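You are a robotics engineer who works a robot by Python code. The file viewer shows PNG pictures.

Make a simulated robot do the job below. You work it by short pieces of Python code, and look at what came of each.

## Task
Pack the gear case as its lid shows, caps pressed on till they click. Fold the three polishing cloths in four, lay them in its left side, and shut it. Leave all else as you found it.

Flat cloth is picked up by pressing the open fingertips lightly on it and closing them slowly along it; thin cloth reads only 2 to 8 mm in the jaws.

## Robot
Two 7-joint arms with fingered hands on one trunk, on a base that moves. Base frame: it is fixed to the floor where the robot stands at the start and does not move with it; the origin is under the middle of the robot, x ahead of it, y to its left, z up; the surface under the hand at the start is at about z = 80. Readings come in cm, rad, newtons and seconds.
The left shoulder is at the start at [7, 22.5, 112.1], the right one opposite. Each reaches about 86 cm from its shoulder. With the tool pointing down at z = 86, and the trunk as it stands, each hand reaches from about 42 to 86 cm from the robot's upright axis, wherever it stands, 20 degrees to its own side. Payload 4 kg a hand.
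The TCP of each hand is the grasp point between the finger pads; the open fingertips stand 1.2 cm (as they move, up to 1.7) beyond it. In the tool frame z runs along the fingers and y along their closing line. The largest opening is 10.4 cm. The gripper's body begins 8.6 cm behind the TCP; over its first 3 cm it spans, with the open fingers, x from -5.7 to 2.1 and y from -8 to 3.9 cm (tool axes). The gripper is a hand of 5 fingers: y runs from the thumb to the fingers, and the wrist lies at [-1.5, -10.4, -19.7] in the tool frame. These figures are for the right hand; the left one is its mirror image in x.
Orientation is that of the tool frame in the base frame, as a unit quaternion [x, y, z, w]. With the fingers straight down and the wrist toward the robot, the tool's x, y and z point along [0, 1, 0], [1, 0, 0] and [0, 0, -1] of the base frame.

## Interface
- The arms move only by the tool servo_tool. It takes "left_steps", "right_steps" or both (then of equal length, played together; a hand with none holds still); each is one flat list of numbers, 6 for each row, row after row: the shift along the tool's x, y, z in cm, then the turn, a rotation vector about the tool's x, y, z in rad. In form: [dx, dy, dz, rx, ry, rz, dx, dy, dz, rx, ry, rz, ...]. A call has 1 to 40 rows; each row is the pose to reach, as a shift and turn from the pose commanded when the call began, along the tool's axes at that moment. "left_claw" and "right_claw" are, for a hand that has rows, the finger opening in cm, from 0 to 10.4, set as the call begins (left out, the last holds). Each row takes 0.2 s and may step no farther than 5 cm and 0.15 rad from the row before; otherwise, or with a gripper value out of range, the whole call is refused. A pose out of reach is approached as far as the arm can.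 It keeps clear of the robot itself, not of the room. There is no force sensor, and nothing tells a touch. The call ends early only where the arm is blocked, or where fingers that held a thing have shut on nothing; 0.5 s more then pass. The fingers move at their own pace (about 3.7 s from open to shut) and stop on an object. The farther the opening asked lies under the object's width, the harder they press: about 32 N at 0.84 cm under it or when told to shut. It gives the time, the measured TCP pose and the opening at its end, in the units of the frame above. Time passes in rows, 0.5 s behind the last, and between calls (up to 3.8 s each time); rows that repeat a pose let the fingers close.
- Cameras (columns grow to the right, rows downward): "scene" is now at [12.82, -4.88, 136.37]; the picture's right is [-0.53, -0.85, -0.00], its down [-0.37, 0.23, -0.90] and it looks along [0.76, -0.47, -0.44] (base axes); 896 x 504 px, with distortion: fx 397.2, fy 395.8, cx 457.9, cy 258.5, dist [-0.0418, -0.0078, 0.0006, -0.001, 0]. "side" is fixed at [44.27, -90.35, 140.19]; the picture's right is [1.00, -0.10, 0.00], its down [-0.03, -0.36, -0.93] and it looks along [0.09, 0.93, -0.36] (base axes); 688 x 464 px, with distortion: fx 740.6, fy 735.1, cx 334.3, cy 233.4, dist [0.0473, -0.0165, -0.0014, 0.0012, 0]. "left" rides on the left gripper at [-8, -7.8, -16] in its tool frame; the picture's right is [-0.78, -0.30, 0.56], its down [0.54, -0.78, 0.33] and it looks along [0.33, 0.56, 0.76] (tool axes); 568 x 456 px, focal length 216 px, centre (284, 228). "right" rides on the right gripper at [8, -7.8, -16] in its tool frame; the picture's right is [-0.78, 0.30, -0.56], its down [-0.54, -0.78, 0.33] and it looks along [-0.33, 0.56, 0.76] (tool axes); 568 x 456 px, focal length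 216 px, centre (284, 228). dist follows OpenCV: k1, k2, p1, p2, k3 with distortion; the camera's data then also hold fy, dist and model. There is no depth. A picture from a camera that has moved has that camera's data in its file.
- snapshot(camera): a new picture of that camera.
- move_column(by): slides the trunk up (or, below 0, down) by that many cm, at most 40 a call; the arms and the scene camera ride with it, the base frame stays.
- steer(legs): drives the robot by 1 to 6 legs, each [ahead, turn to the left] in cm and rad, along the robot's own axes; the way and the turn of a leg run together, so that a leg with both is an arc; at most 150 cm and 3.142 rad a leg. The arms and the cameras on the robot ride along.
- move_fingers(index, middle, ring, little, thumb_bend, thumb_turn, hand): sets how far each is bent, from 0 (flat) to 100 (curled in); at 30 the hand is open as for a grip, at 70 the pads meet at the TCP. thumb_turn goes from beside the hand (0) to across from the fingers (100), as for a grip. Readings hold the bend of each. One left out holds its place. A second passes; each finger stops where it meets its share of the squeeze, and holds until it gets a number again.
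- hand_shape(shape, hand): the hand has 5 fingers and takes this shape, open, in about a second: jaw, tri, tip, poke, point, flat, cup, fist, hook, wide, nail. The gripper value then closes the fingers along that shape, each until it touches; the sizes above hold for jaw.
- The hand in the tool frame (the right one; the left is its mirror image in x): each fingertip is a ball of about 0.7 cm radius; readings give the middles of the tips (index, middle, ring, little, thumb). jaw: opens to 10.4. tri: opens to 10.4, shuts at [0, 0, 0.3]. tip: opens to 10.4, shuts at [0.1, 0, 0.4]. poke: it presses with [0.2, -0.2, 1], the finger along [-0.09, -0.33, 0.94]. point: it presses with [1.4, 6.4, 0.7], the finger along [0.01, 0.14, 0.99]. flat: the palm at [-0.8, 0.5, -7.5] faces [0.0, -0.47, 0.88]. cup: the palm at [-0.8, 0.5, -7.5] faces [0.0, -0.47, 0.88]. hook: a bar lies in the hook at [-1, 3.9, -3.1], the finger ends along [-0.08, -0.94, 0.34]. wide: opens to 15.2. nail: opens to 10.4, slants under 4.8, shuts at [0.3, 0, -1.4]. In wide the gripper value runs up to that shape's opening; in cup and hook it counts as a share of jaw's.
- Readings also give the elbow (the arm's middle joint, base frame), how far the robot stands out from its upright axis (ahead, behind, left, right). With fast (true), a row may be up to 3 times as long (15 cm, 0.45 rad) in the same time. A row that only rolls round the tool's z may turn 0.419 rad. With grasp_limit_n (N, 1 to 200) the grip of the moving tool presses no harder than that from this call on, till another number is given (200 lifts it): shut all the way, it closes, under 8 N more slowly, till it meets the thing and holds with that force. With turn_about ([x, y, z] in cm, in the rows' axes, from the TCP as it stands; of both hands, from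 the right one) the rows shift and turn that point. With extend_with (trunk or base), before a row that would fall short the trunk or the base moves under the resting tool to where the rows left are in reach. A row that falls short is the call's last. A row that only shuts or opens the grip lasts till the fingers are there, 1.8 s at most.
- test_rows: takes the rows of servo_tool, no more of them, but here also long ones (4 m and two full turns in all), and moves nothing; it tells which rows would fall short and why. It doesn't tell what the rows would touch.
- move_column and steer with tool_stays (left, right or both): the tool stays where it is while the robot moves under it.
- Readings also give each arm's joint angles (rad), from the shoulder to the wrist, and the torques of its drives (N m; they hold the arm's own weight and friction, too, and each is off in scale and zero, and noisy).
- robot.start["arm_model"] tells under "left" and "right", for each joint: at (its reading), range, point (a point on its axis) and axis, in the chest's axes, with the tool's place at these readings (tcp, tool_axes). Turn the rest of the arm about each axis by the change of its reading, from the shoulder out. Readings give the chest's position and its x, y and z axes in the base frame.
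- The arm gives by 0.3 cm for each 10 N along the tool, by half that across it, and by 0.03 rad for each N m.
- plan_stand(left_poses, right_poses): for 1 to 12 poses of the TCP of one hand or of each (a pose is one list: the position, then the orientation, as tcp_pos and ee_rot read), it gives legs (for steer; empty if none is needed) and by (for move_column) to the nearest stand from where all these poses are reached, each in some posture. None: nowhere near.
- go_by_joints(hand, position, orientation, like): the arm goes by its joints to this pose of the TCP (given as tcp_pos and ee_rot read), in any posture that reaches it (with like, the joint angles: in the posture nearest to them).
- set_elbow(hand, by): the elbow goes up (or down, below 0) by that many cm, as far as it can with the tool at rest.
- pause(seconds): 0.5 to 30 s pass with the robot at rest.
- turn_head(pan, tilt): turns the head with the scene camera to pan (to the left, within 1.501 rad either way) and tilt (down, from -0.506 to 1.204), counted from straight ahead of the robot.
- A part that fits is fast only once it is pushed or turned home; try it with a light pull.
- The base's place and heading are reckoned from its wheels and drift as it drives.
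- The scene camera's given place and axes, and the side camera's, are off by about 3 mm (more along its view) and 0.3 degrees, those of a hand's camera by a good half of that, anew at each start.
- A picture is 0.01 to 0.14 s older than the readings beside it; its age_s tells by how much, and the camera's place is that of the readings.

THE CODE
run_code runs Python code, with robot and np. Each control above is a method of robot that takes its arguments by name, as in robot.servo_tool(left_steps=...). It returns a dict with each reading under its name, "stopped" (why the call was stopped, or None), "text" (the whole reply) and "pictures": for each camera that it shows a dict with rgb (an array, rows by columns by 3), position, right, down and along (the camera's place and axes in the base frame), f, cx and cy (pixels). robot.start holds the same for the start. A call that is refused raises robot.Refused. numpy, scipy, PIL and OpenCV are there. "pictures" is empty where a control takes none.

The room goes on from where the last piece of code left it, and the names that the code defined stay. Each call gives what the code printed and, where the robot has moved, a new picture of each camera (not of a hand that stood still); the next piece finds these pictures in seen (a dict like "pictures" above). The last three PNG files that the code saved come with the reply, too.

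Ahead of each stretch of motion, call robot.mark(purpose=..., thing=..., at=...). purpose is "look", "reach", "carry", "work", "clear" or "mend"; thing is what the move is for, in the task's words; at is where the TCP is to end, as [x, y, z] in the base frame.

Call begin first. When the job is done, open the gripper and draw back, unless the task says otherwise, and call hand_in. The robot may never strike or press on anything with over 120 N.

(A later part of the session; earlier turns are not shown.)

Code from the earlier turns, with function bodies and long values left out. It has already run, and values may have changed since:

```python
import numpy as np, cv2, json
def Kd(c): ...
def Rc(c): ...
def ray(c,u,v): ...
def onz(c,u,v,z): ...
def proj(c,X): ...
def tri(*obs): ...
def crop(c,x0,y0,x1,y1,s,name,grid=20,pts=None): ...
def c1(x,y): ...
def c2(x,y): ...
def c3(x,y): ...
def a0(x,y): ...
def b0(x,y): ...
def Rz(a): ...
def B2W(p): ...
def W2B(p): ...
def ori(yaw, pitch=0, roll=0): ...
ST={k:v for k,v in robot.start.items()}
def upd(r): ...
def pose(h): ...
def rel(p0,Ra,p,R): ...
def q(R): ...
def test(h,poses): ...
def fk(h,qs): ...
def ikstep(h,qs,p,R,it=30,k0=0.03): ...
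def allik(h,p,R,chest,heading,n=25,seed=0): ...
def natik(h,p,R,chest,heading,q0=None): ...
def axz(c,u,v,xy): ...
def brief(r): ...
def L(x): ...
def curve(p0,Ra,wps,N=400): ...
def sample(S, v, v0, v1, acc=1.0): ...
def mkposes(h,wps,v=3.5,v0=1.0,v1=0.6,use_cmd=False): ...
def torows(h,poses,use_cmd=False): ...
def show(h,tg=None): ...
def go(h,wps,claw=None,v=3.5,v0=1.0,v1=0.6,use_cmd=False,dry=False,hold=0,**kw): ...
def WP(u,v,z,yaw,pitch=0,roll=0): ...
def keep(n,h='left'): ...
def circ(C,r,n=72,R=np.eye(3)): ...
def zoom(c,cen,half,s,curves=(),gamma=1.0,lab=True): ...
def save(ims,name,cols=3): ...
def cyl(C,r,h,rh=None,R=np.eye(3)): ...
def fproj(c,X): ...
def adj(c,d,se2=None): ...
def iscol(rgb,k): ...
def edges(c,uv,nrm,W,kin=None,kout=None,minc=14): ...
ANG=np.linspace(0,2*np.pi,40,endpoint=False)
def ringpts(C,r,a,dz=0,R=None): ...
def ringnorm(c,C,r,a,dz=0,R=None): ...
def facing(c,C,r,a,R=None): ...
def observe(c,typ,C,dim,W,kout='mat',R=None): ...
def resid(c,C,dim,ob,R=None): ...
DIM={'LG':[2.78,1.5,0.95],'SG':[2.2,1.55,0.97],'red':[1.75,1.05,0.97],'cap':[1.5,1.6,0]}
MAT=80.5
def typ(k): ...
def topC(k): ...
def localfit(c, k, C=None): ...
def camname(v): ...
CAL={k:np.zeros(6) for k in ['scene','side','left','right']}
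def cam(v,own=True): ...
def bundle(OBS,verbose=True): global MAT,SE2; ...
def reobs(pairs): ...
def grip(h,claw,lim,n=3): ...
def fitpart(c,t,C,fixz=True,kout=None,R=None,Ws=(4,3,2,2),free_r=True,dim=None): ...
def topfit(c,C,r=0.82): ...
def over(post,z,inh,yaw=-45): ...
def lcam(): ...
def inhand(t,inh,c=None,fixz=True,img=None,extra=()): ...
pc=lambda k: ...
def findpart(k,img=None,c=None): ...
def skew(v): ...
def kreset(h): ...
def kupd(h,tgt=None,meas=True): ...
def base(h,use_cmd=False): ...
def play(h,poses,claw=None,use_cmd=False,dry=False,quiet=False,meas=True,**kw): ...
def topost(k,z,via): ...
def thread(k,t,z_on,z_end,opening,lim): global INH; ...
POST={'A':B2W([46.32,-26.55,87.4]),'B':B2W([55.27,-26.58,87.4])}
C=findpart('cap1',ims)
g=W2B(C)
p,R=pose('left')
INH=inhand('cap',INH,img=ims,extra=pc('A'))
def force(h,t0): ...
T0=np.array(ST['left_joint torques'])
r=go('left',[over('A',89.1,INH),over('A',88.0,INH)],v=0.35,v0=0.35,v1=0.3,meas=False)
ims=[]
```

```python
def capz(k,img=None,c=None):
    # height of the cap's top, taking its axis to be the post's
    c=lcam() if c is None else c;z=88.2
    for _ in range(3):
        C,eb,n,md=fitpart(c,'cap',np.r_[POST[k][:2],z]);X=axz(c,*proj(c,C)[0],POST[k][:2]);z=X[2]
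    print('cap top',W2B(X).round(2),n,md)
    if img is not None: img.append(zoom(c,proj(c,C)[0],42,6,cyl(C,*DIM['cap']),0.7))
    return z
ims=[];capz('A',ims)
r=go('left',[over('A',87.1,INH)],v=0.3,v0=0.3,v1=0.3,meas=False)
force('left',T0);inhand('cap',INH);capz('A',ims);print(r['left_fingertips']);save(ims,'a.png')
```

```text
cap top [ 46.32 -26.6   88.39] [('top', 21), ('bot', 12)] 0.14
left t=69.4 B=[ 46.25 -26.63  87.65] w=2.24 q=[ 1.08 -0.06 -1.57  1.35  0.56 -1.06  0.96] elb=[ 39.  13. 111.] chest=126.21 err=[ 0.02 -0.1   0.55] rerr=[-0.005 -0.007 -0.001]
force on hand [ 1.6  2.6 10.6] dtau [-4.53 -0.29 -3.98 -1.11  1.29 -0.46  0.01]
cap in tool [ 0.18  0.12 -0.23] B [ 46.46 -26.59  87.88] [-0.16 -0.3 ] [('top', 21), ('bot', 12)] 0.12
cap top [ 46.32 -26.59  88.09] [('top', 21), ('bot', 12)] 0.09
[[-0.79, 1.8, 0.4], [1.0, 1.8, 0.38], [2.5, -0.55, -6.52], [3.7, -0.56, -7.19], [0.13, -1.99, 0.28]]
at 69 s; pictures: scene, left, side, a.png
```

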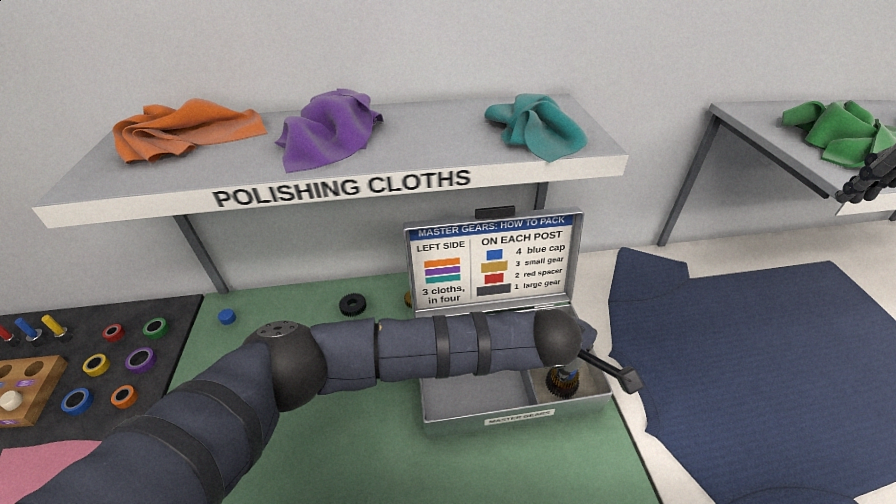

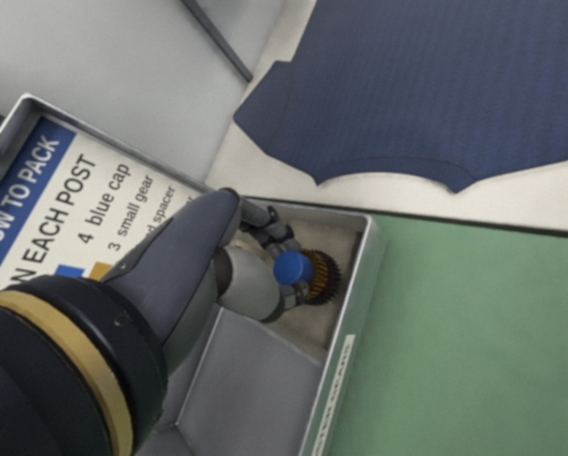

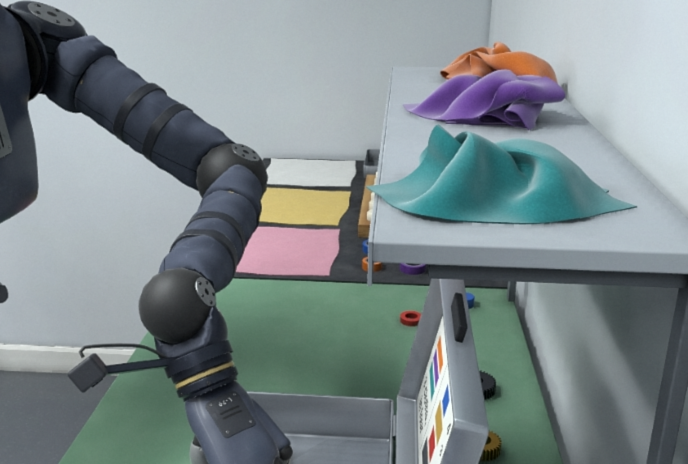

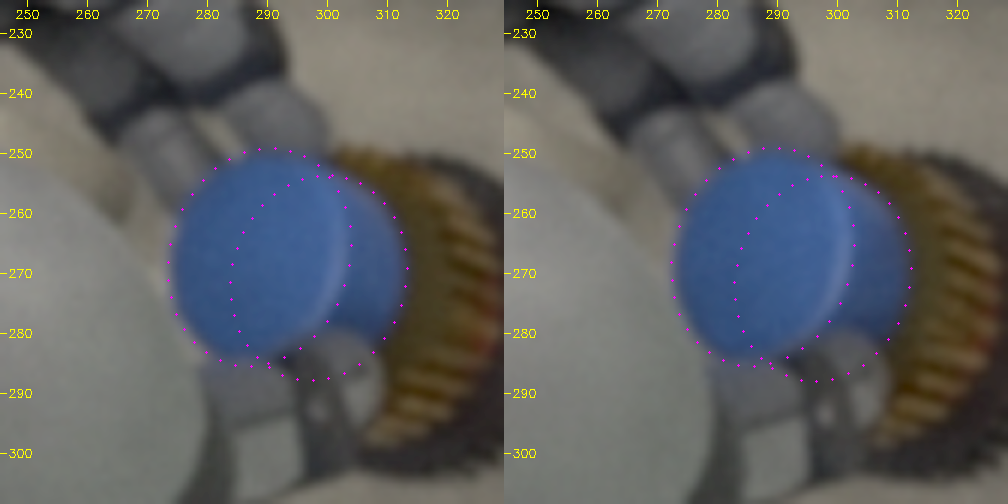

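```python
ims=[]
r=go('left',[over('A',86.35,INH)],v=0.3,v0=0.3,v1=0.3,meas=False,grasp_limit_n=32,claw=0)
force('left',T0);inhand('cap',INH);c=lcam();capz('A',ims,c);print(r['left_fingertips']);save(ims,'a.png');cpress=c
```

```text
left t=70.4 B=[ 46.3  -26.64  87.45] w=2.21 q=[ 1.08 -0.06 -1.57  1.34  0.56 -1.05  0.95] elb=[ 38.  13. 111.] chest=126.21 err=[ 0.07 -0.11  1.1 ] rerr=[-0.008 -0.011 -0.001]
force on hand [ 2.8  3.6 19.9] dtau [-9.2   0.73 -6.82 -1.99  1.97 -0.64 -0.01]
cap in tool [ 0.26  0.18 -0.23] B [ 46.61 -26.59  87.68] [-0.09 -0.3 ] [('top', 21), ('bot', 11)] 0.24
cap top [ 46.32 -26.59  88.12] [('top', 21), ('bot', 12)] 0.24
[[-0.89, 1.69, 0.33], [0.96, 1.88, 0.33], [2.5, -0.55, -6.52], [3.7, -0.56, -7.19], [0.11, -1.92, 0.34]]
at 70 s; pictures: scene, side, a.png
```

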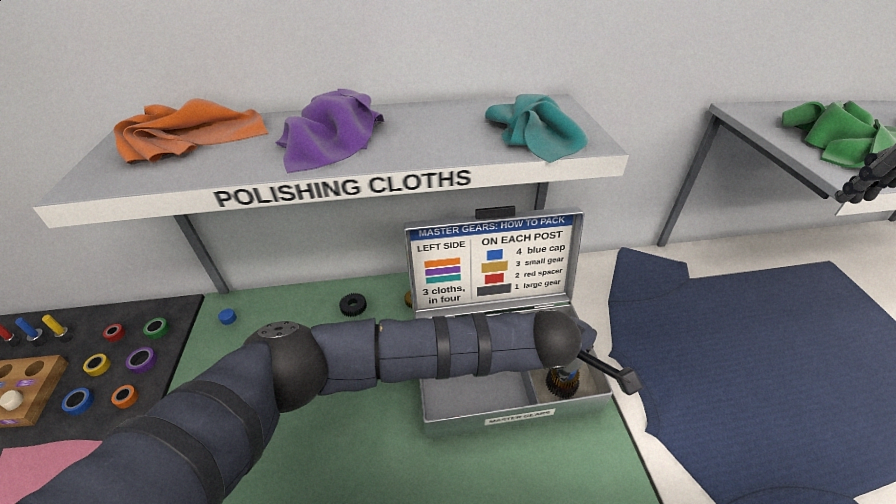

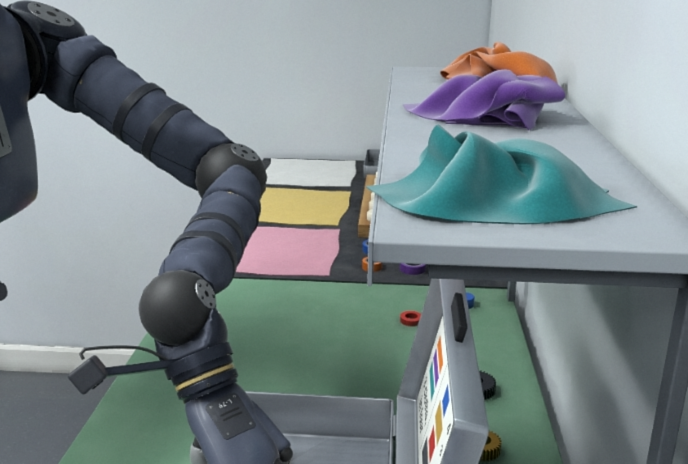

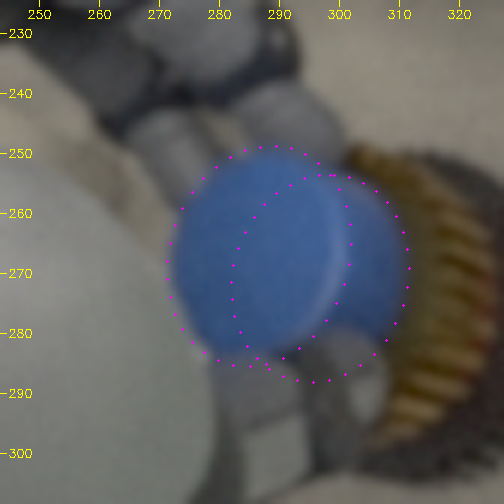

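```python
ims=[zoom(cpress,(300,268),42,6,(),0.7)]
r=go('left',[over('A',88.2,INH)],v=0.5,v0=0.5,v1=0.3,meas=False)
force('left',T0);inhand('cap',INH);c=lcam();capz('A',None,c);ims.append(zoom(c,(300,268),42,6,(),0.7));print(r['left_fingertips']);save(ims,'a.png')
```

```text
left t=71.7 B=[ 46.27 -26.56  88.21] w=2.04 q=[ 1.09 -0.05 -1.56  1.36  0.58 -1.08  0.95] elb=[ 39.  13. 111.] chest=126.19 err=[ 0.03 -0.03  0.01] rerr=[-0.001 -0.003 -0.001]
force on hand [ 1.7  0.4 -0.1] dtau [-0.21 -1.23 -0.54  0.51  0.55 -0.04 -0.1 ]
cap in tool [ 0.11  0.11 -0.23] B [ 46.42 -26.55  88.44] [-0.19 -0.3 ] [('top', 21), ('bot', 13)] 0.11
cap top [ 46.31 -26.55  88.59] [('top', 21), ('bot', 13)] 0.1
[[-0.97, 1.66, 0.36], [0.81, 2.03, 0.46], [2.5, -0.55, -6.52], [3.7, -0.56, -7.19], [0.24, -1.89, 0.23]]
at 72 s; pictures: scene, left, side, a.png
```

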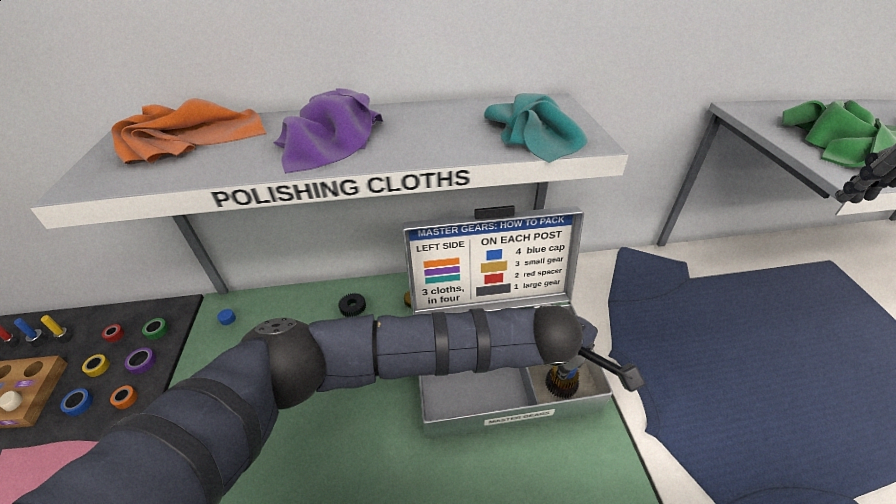

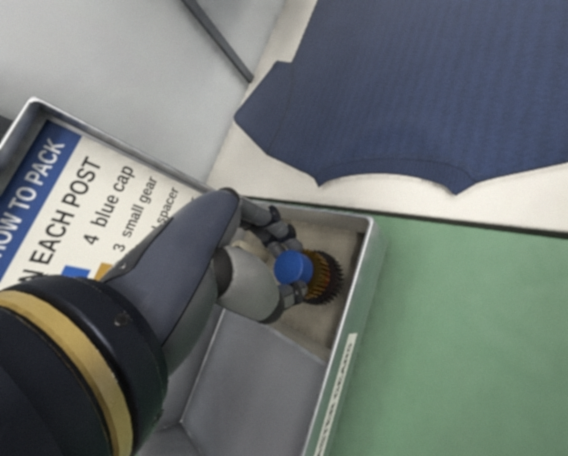

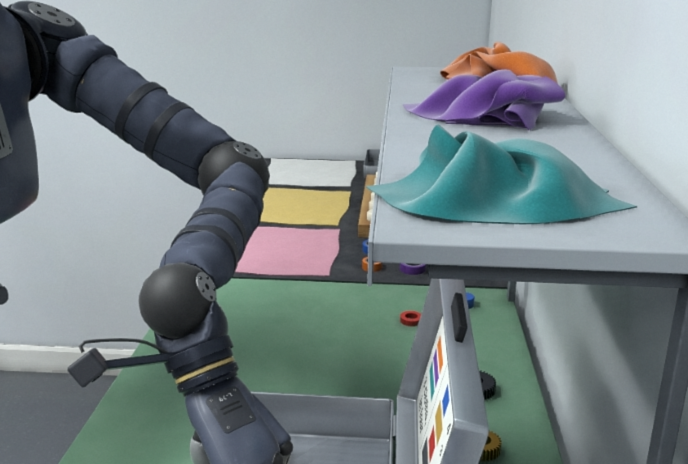

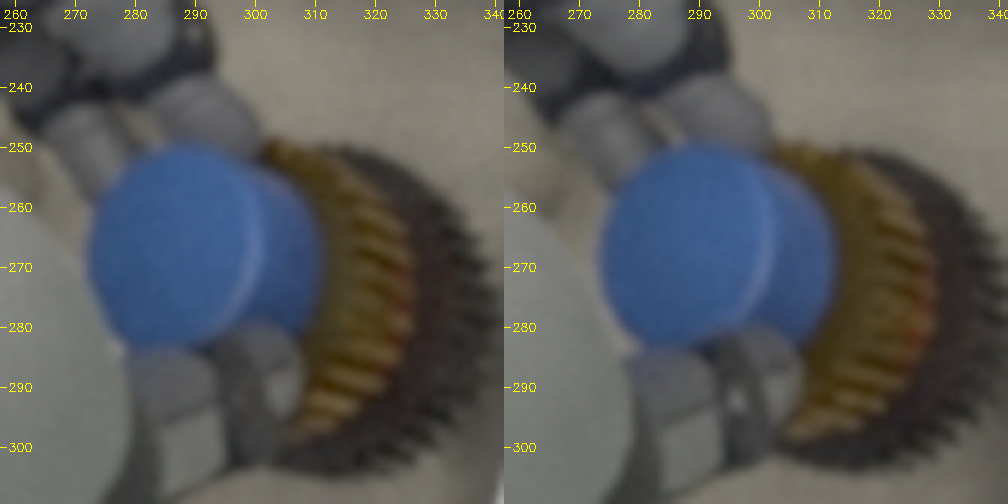

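```python
cpull=c
def stack(k,zs,zc=None):
    o=[];xy=POST[k][:2]
    o+=[circ(np.r_[xy,zs],2.28,60),circ(np.r_[xy,zs-1.53],2.28,60),circ(np.r_[xy,zs-2.53],2.83,60),circ(np.r_[xy,zs-4.06],2.83,60)]
    if zc: o+=cyl(np.r_[xy,zc],1.6,1.7)
    return o
ims=[zoom(cpress,(305,270),40,9,stack('A',86.35,88.1),0.6),zoom(cpull,(305,270),40,9,stack('A',86.35,88.58),0.6)]
save(ims,'a.png')
c=cam('s2');c=adj(seen['scene'],CAL['scene']);save([zoom(c,(565,378),25,14,stack('A',86.35,88.58),0.7),zoom(cam('s9'),(565,378),25,14,stack('A',86.35),0.7)],'b.png')
```

```text
at 72 s; pictures: a.png, b.png
```

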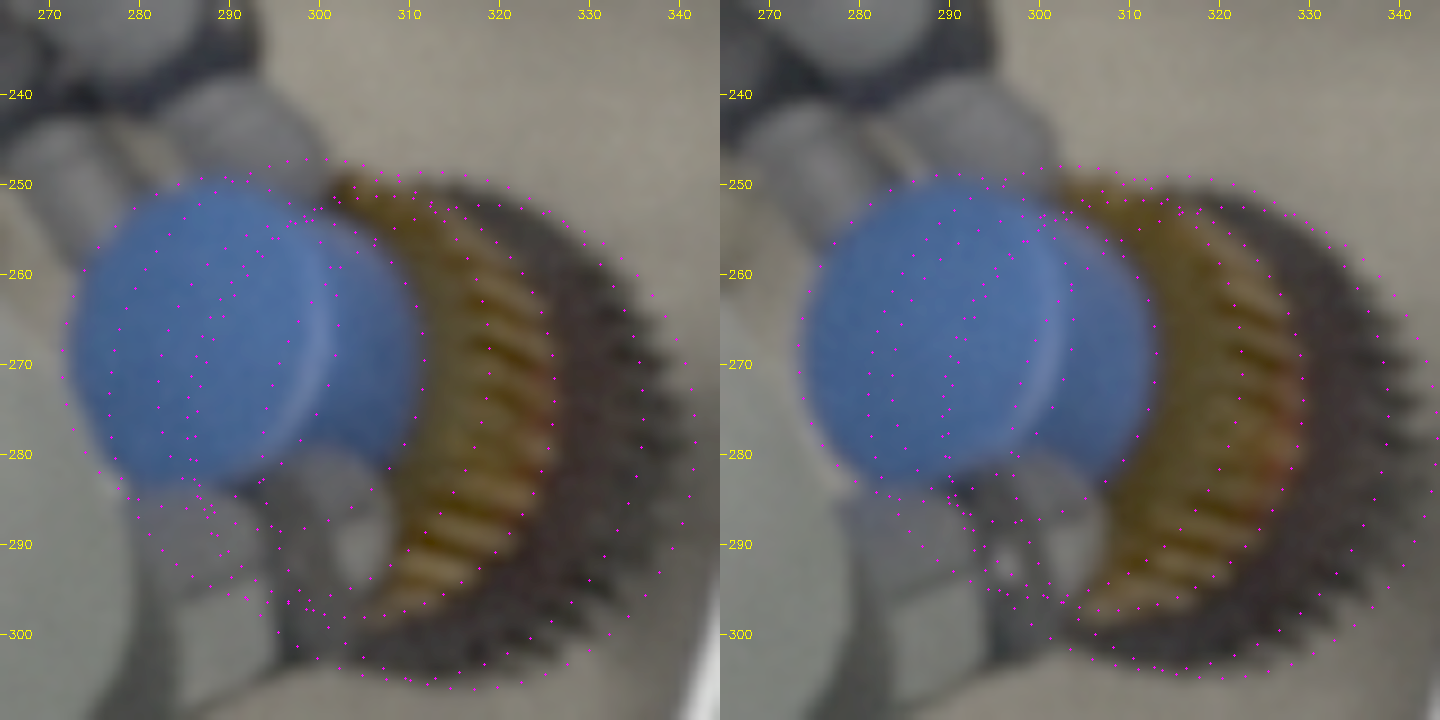

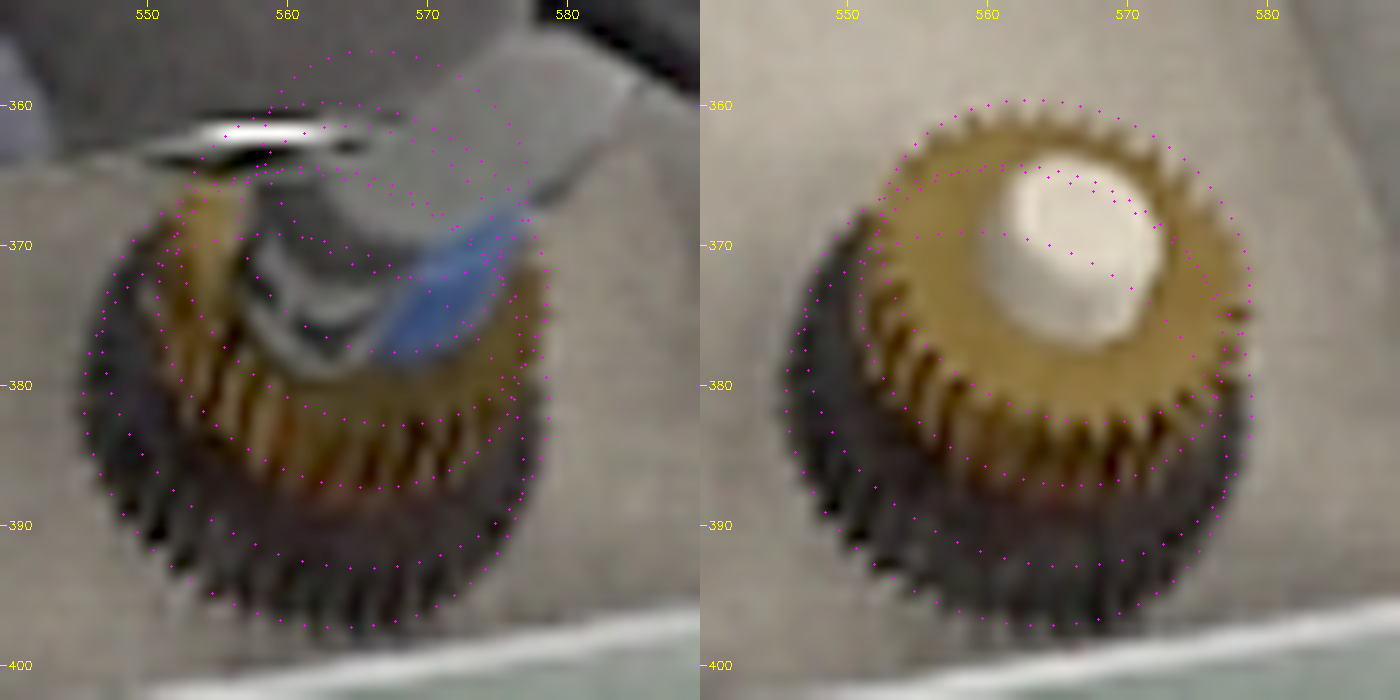

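```python
robot.mark(purpose="mend",thing="blue cap",at=L(over('A',87.8,INH)[0]))
r=go('left',[over('A',89.7,INH)],v=0.8,v0=0.5,v1=0.4,grasp_limit_n=15,claw=0)
INH=inhand('cap',INH)
r=go('left',[over('A',89.1,INH),over('A',87.85,INH)],v=0.4,v0=0.4,v1=0.3,meas=False);force('left',T0)
r=grip('left',4.2,15,1)
ims=[];capz('A',ims)
Z0=np.zeros(3)
robot.mark(purpose="work",thing="blue cap",at=L(over('A',89.2,Z0)[0]))
r=go('left',[over('A',90.2,Z0)],v=1.2,v0=1.0,v1=0.6)
r=grip('left',0,32,1);T0=np.array(ST['left_joint torques']);kupd('left')
save(ims,'a.png')
```

```text
left t=72.8 B=[ 46.17 -26.58  89.69] w=2.31 q=[ 1.1  -0.05 -1.54  1.39  0.59 -1.11  0.94] elb=[ 39.  13. 112.] chest=126.19 err=[-0.06 -0.05 -0.01] rerr=[-0.001 -0.003 -0.001]
cap in tool [ 0.08  0.11 -0.23] B [ 46.3  -26.61  89.92] [-0.48 -0.3 ] [('top', 21), ('bot', 11)] 0.16
left t=74.2 B=[ 46.28 -26.56  87.88] w=2.31 q=[ 1.08 -0.05 -1.56  1.36  0.56 -1.08  0.94] elb=[ 38.  13. 111.] chest=126.18 err=[ 0.09 -0.04  0.03] rerr=[ 0.002 -0.004 -0.001]
force on hand [ 1.8 -0.4  2. ] dtau [-1.29 -0.43 -1.42  0.11  0.41 -0.38 -0.11]
left t=75.7 B=[ 46.2  -26.49  87.85] w=4.25 q=[ 1.08 -0.05 -1.56  1.36  0.57 -1.08  0.94] elb=[ 38.  13. 111.] chest=126.18
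None [[-0.85, 2.78, 0.39], [0.89, 2.84, 0.44], [2.53, -0.7, -5.76], [3.58, -0.88, -6.31], [-0.05, -2.85, 0.28]]
cap top [ 46.32 -26.59  88.18] [('top', 21), ('bot', 17)] 0.12
left t=76.8 B=[ 46.3  -26.61  90.24] w=4.25 q=[ 1.12 -0.05 -1.54  1.39  0.61 -1.12  0.94] elb=[ 39.  13. 112.] chest=126.19 err=[-0.02 -0.06  0.04] rerr=[-0.001 -0.003 -0.001]
left t=78.9 B=[ 46.32 -26.55  90.22] w=0.0 q=[ 1.12 -0.04 -1.54  1.4   0.61 -1.12  0.94] elb=[ 39.  13. 112.] chest=126.19
None [[-0.9, 0.27, 0.37], [0.91, 0.28, 0.42], [2.53, -0.76, -5.58], [3.72, -0.8, -6.22], [0.07, -0.55, 0.32]]
at 79 s; pictures: scene, left, side, a.png
```

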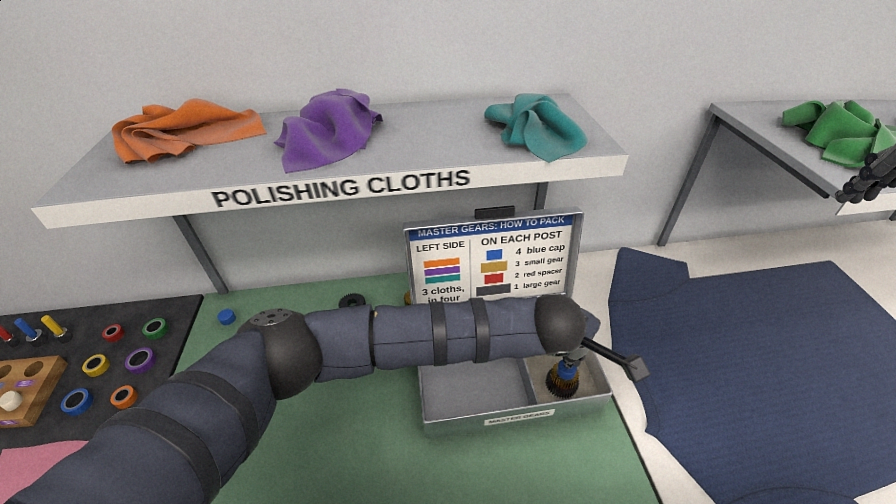

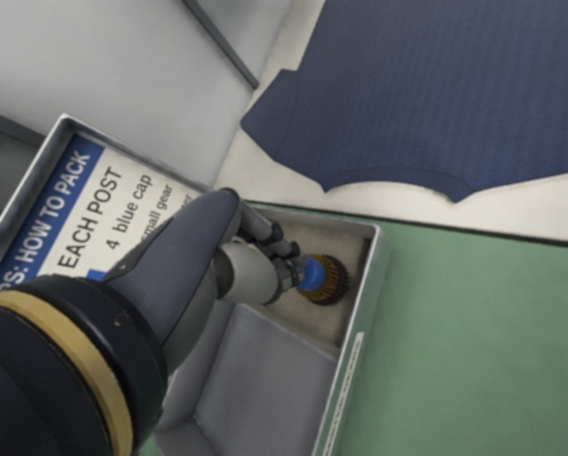

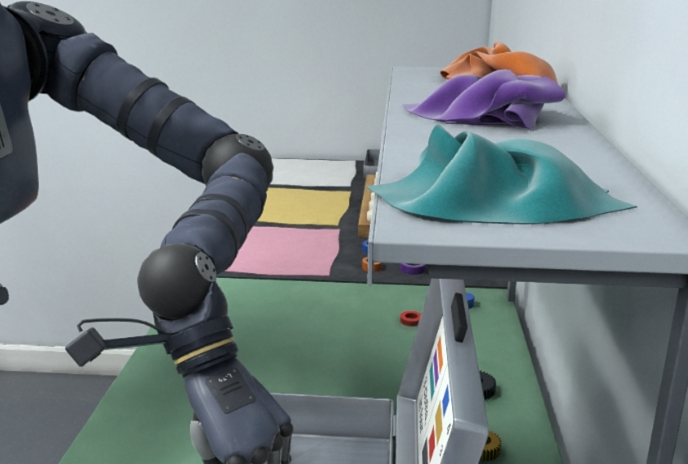

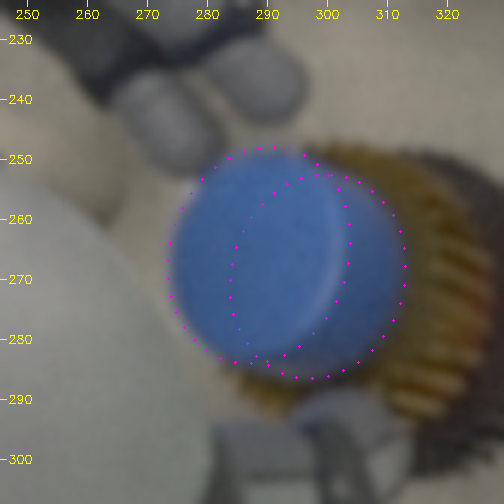

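```python
c_before=lcam()
r=go('left',[over('A',87.3,Z0)],v=0.45,v0=0.5,v1=0.3,meas=False)
force('left',T0);print(r['left_fingertips'],r['left_bend']);c=lcam()
save([zoom(c_before,(310,272),36,9,stack('A',86.35,88.18),0.6),zoom(c,(310,272),36,9,stack('A',86.35,88.18),0.6)],'a.png')
```

```text
left t=81.0 B=[ 46.56 -26.83  88.95] w=0.0 q=[ 1.09 -0.05 -1.55  1.36  0.56 -1.07  0.94] elb=[ 39.  13. 111.] chest=126.23 err=[ 0.24 -0.28  1.65] rerr=[-0.02  -0.013 -0.003]
force on hand [ 3.4 -1.2 30.4] dtau [-14.46   4.86 -11.39  -4.45   2.4   -2.53  -0.34]
[[-1.07, 0.03, 0.3], [0.77, 0.04, 0.17], [2.46, -0.58, -6.16], [3.7, -0.76, -6.88], [-0.2, 0.0, -0.02]] [71.0, 72.0, 100.0, 100.0, 72.0, 100.0]
at 81 s; pictures: scene, left, side, a.png
```

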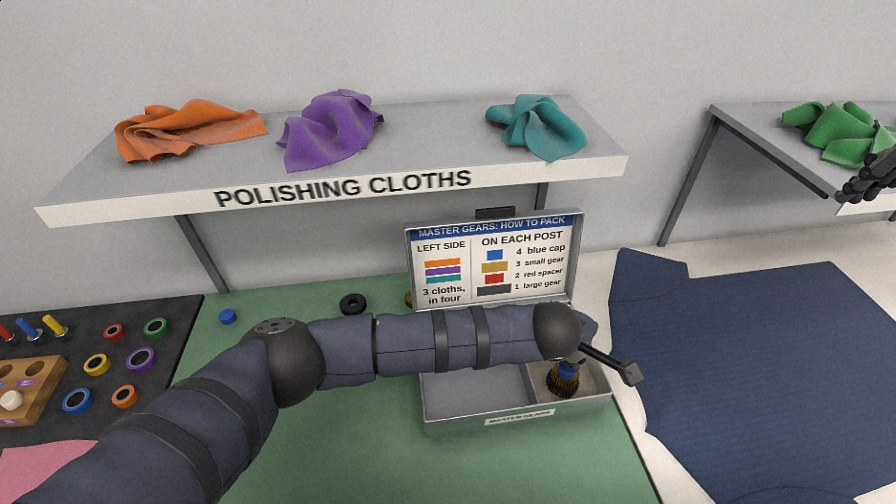

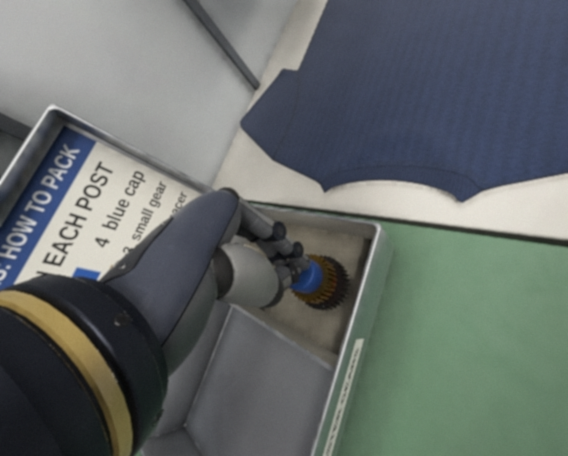

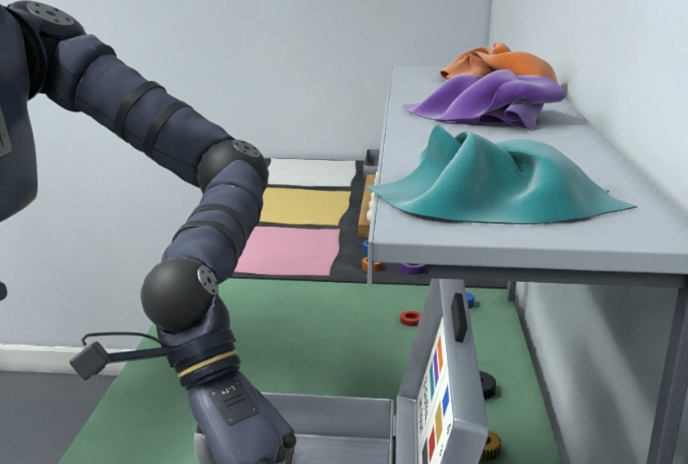

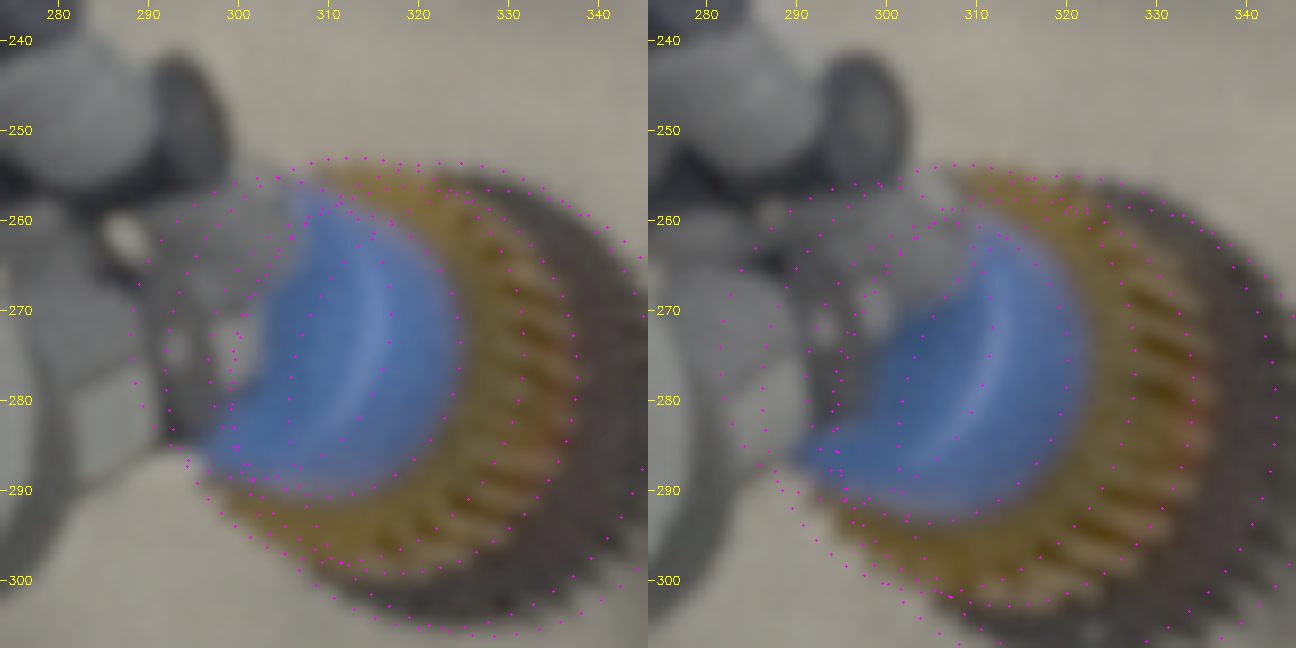

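```python
t=over('A',86.5,Z0);t=(t[0]+B2W([-.15,.15,0]),t[1])
r=go('left',[t],v=0.3,v0=0.3,v1=0.3,meas=False)
force('left',T0);print(r['left_fingertips']);c=lcam()
r=go('left',[over('A',90.0,Z0)],v=1.2,v0=0.8,v1=0.6)
c_after=lcam()
r=grip('left',4.0,15,1)
r=go('left',[over('A',87.85,INH)],v=1.0,v0=0.8,v1=0.4)
ims=[];capz('A',ims)
save([zoom(x,(310,272),36,6,(),0.6) for x in (c_before,c,c_after)]+ims,'a.png',2)
```

```text
left t=82.1 B=[ 46.48 -26.91  88.91] w=0.0 q=[ 1.08 -0.05 -1.55  1.36  0.56 -1.06  0.95] elb=[ 39.  13. 111.] chest=126.22 err=[ 0.31 -0.51  2.41] rerr=[-0.029 -0.018 -0.005]
force on hand [ 8.  -3.4 39.6] dtau [-20.53   6.   -15.35  -4.71   3.7   -3.15  -0.47]
[[-0.92, -0.02, 0.22], [1.06, 0.02, 0.18], [2.46, -0.26, -6.68], [3.61, -0.41, -7.16], [0.1, -0.22, -0.06]]
left t=83.4 B=[ 46.35 -26.55  90.03] w=0.0 q=[ 1.12 -0.05 -1.55  1.39  0.61 -1.11  0.94] elb=[ 39.  13. 112.] chest=126.16 err=[ 0.03 -0.    0.03] rerr=[ 0.001 -0.002 -0.001]
left t=84.9 B=[ 46.38 -26.56  90.01] w=4.18 q=[ 1.12 -0.05 -1.55  1.39  0.61 -1.11  0.94] elb=[ 39.  13. 112.] chest=126.17
None [[-1.05, 2.8, 0.46], [0.91, 2.81, 0.35], [2.49, -0.73, -5.48], [3.72, -0.82, -6.19], [0.13, -2.88, 0.17]]
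left t=86.0 B=[ 46.23 -26.53  87.87] w=3.94 q=[ 1.08 -0.05 -1.56  1.36  0.57 -1.08  0.95] elb=[ 38.  13. 111.] chest=126.17 err=[ 0.05 -0.    0.02] rerr=[ 0.002 -0.004 -0.001]
cap top [ 46.32 -26.63  88.07] [('top', 21), ('bot', 16)] 0.09
at 86 s; pictures: scene, left, side, a.png
```

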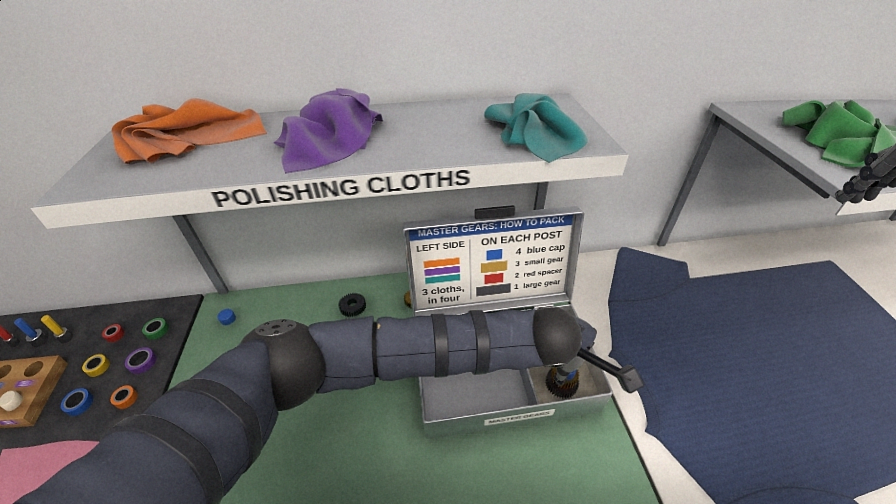

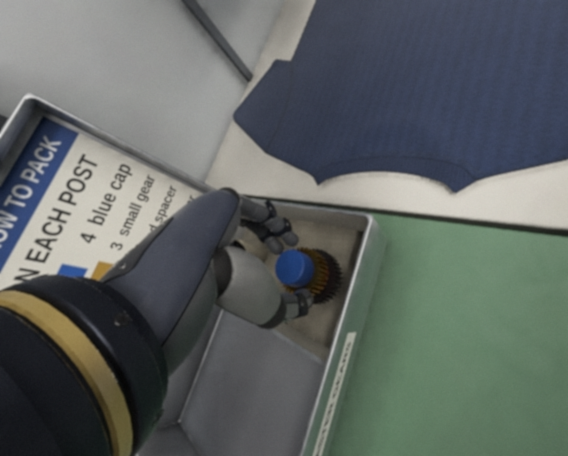

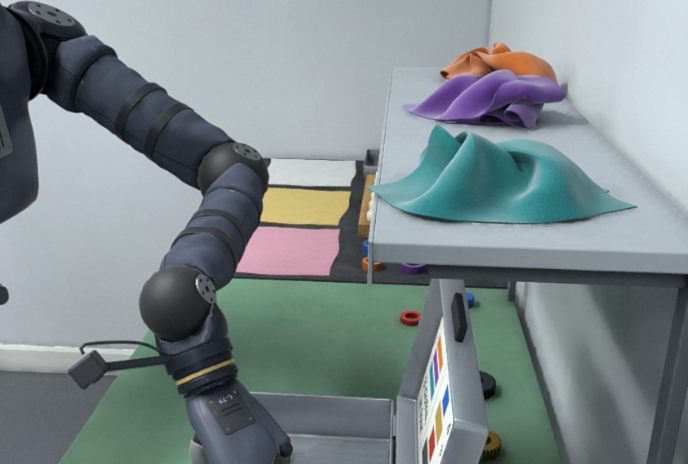

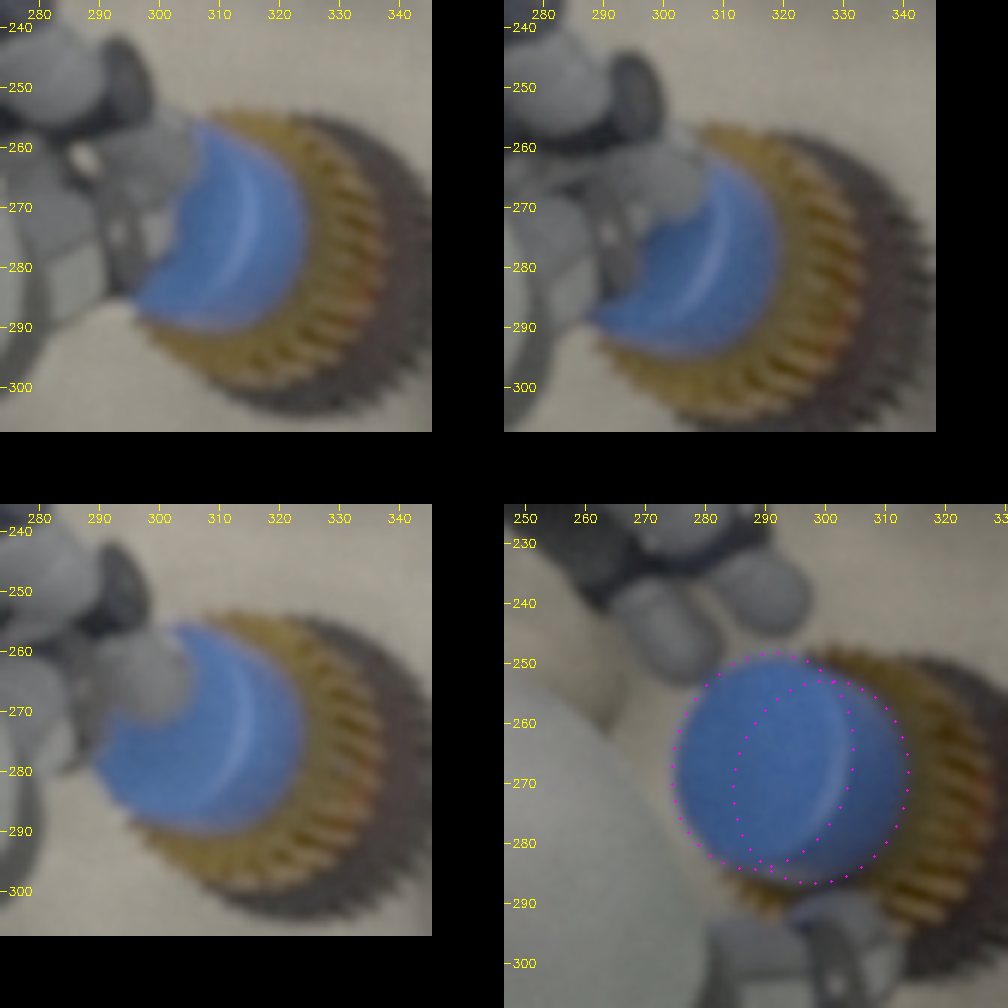

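```python
robot.mark(purpose="work",thing="blue cap",at=L(over('A',88.45,INH)[0]))
r=grip('left',0,2,1);T0=np.array(ST['left_joint torques'])
ims=[];capz('A',ims)
r=go('left',[over('A',88.45,INH)],v=0.2,v0=0.2,v1=0.2,meas=False);force('left',T0);print(r['left_fingertips'])
capz('A',ims);save(ims,'a.png')
```

```text
left t=87.2 B=[ 46.29 -26.67  87.88] w=2.41 q=[ 1.08 -0.05 -1.56  1.35  0.57 -1.08  0.95] elb=[ 39.  13. 111.] chest=126.18
None [[-0.88, 1.75, 0.43], [0.89, 2.11, 0.4], [2.48, -0.68, -5.77], [3.71, -0.8, -6.44], [-0.02, -2.21, 0.32]]
cap top [ 46.32 -26.62  88.11] [('top', 21), ('bot', 12)] 0.14
left t=88.1 B=[ 46.18 -26.63  88.37] w=2.38 q=[ 1.09 -0.05 -1.56  1.36  0.58 -1.09  0.95] elb=[ 39.  13. 111.] chest=126.18 err=[-0.01 -0.11 -0.08] rerr=[-0.001 -0.003 -0.003]
force on hand [-1.1 -0.3 -1.9] dtau [ 1.26  0.24  0.75 -0.16 -0.12  0.06 -0.02]
[[-0.89, 1.75, 0.47], [0.89, 2.11, 0.4], [2.48, -0.68, -5.77], [3.71, -0.8, -6.44], [-0.02, -2.21, 0.32]]
cap top [ 46.32 -26.54  88.35] [('top', 21), ('bot', 12)] 0.1
at 88 s; pictures: scene, left, side, a.png
```

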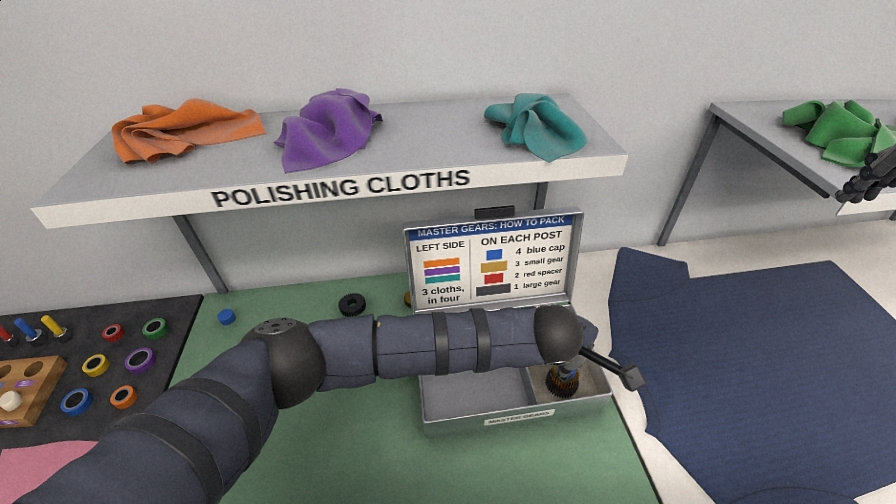

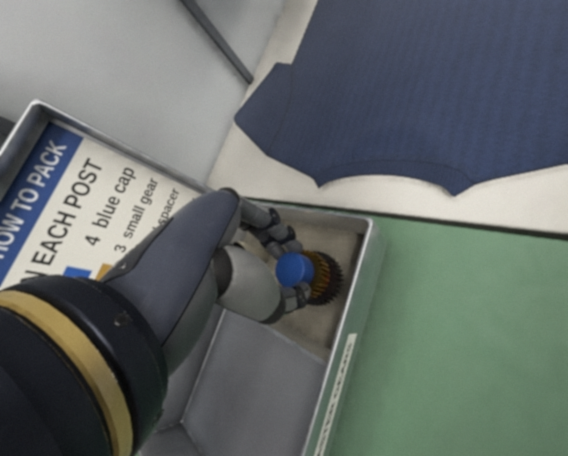

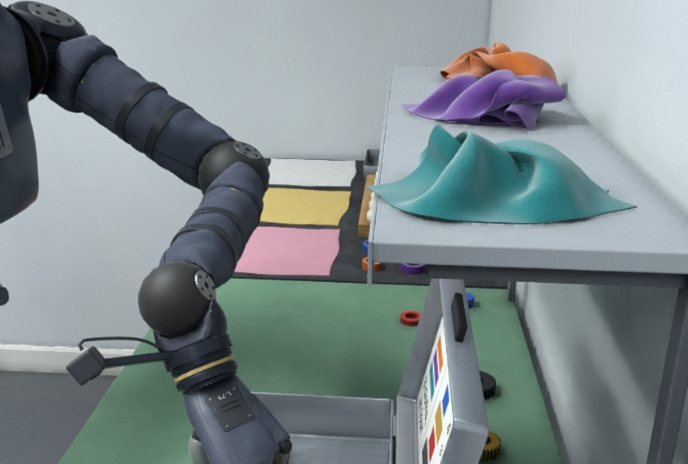

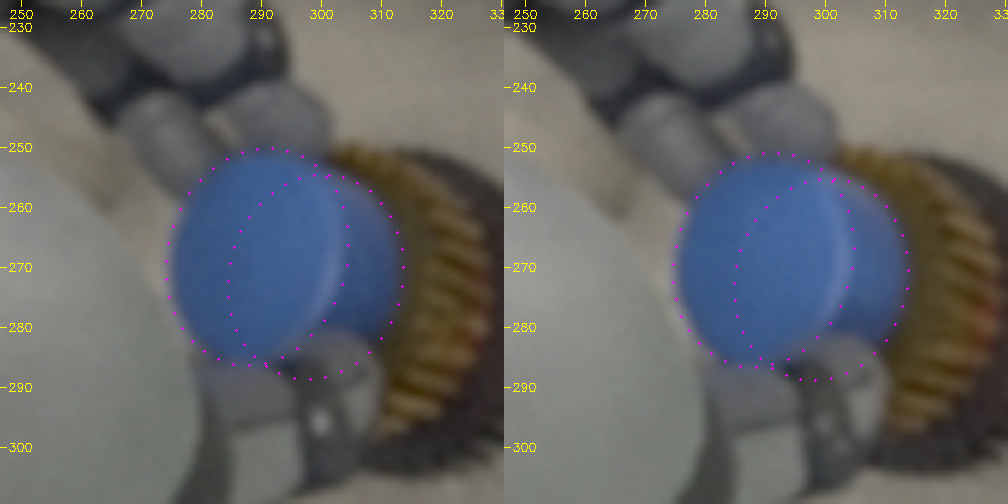

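```python
def prof(im,rows):
    return im[rows[0]:rows[1]].astype(float).mean(0)
import matplotlib;matplotlib.use('Agg');import matplotlib.pyplot as plt
fig,ax=plt.subplots(2,1,figsize=(12,8))
for im,col in zip(ims,'br'):
    pr=prof(im,(225,285));ax[0].plot(np.arange(len(pr))/6,pr[:,2]-pr[:,0],col);ax[1].plot(np.arange(len(pr))/6,pr.mean(1),col)
ax[0].grid();ax[1].grid();fig.savefig('a.png');plt.close(fig)
cnow=lcam()
def capgear(c):
    # cap and gear heights from the same picture
    z=capz('A',None,c);zs=86.35
    a=ANG[facing(c,np.r_[POST['A'][:2],zs],2.2,ANG)>0.15]
    uv=proj(c,np.r_[POST['A'][:2],z])[0]
    return z
save([zoom(x,(305,270),36,9,stack('A',86.35,88.1),0.6) for x in (cpress,cnow)],'b.png')
```

```text
Traceback (most recent call last):
  File "code40", line 4, in <module>
    import matplotlib;matplotlib.use('Agg');import matplotlib.pyplot as plt
    ^^^^^^^^^^^^^^^^^
ModuleNotFoundError: No module named 'matplotlib'
at 88 s; pictures: none, as the robot has not moved
```

```python
def shift(a,b,box,m=30):
    x0,y0,x1,y1=box;res=cv2.matchTemplate(b[max(0,y0-m):y1+m,max(0,x0-m):x1+m].astype(np.float32),a[y0:y1,x0:x1].astype(np.float32),cv2.TM_CCOEFF_NORMED)
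    _,mx,_,l=cv2.minMaxLoc(res);return (l[0]-min(m,x0),l[1]-min(m,y0),round(mx,3))
a,b=[cv2.medianBlur(i,7) for i in ims]
for n,bx in [('cap left',(120,170,200,300)),('cap right',(330,200,385,310)),('teeth',(405,170,470,380)),('finger',(215,80,340,150)),('thumb',(200,375,370,460))]:
    s=shift(a,b,bx);print(n,round(s[0]/6,2),round(s[1]/6,2),s[2])
cnow=lcam()
save([zoom(x,(305,270),36,9,stack('A',86.35,88.1),0.6) for x in (cpress,cnow)],'b.png')
```

```text
cap left 0.33 0.67 0.993
cap right 0.5 1.0 0.955
teeth 0.83 0.17 0.877
finger 0.33 0.5 0.989
thumb 0.0 0.5 0.952
at 88 s; pictures: b.png
```

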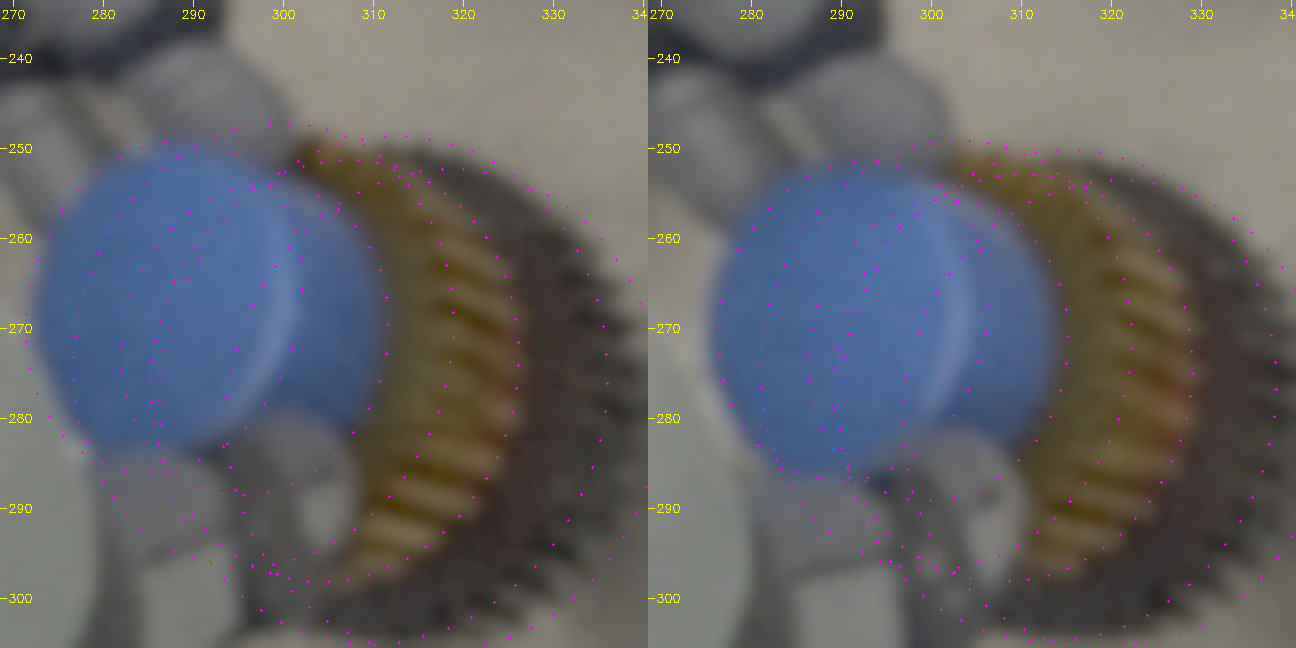

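```python
r=go('left',[over('A',89.05,INH)],v=0.2,v0=0.2,v1=0.2,meas=False);force('left',T0);print(r['left_fingertips'])
c=lcam();capz('A',None,c);save([zoom(x,(305,270),36,9,stack('A',86.35,88.1),0.6) for x in (cnow,c)],'b.png')
```

```text
left t=89.2 B=[ 46.2  -26.45  89.02] w=2.07 q=[ 1.09 -0.05 -1.55  1.38  0.58 -1.1   0.94] elb=[ 39.  13. 111.] chest=126.18 err=[ 0.02  0.08 -0.03] rerr=[ 0.001 -0.002 -0.001]
force on hand [-3.9  5.   2.5] dtau [ 0.93 -0.37  0.19 -1.18 -0.4   0.52 -0.02]
[[-0.95, 1.21, 0.31], [0.94, 1.86, 0.3], [2.5, -0.61, -5.89], [3.6, -0.75, -6.54], [0.04, -1.86, 0.32]]
cap top [ 46.31 -26.21  88.43] [('top', 10), ('bot', 12)] 0.11
at 89 s; pictures: scene, left, side, b.png
```

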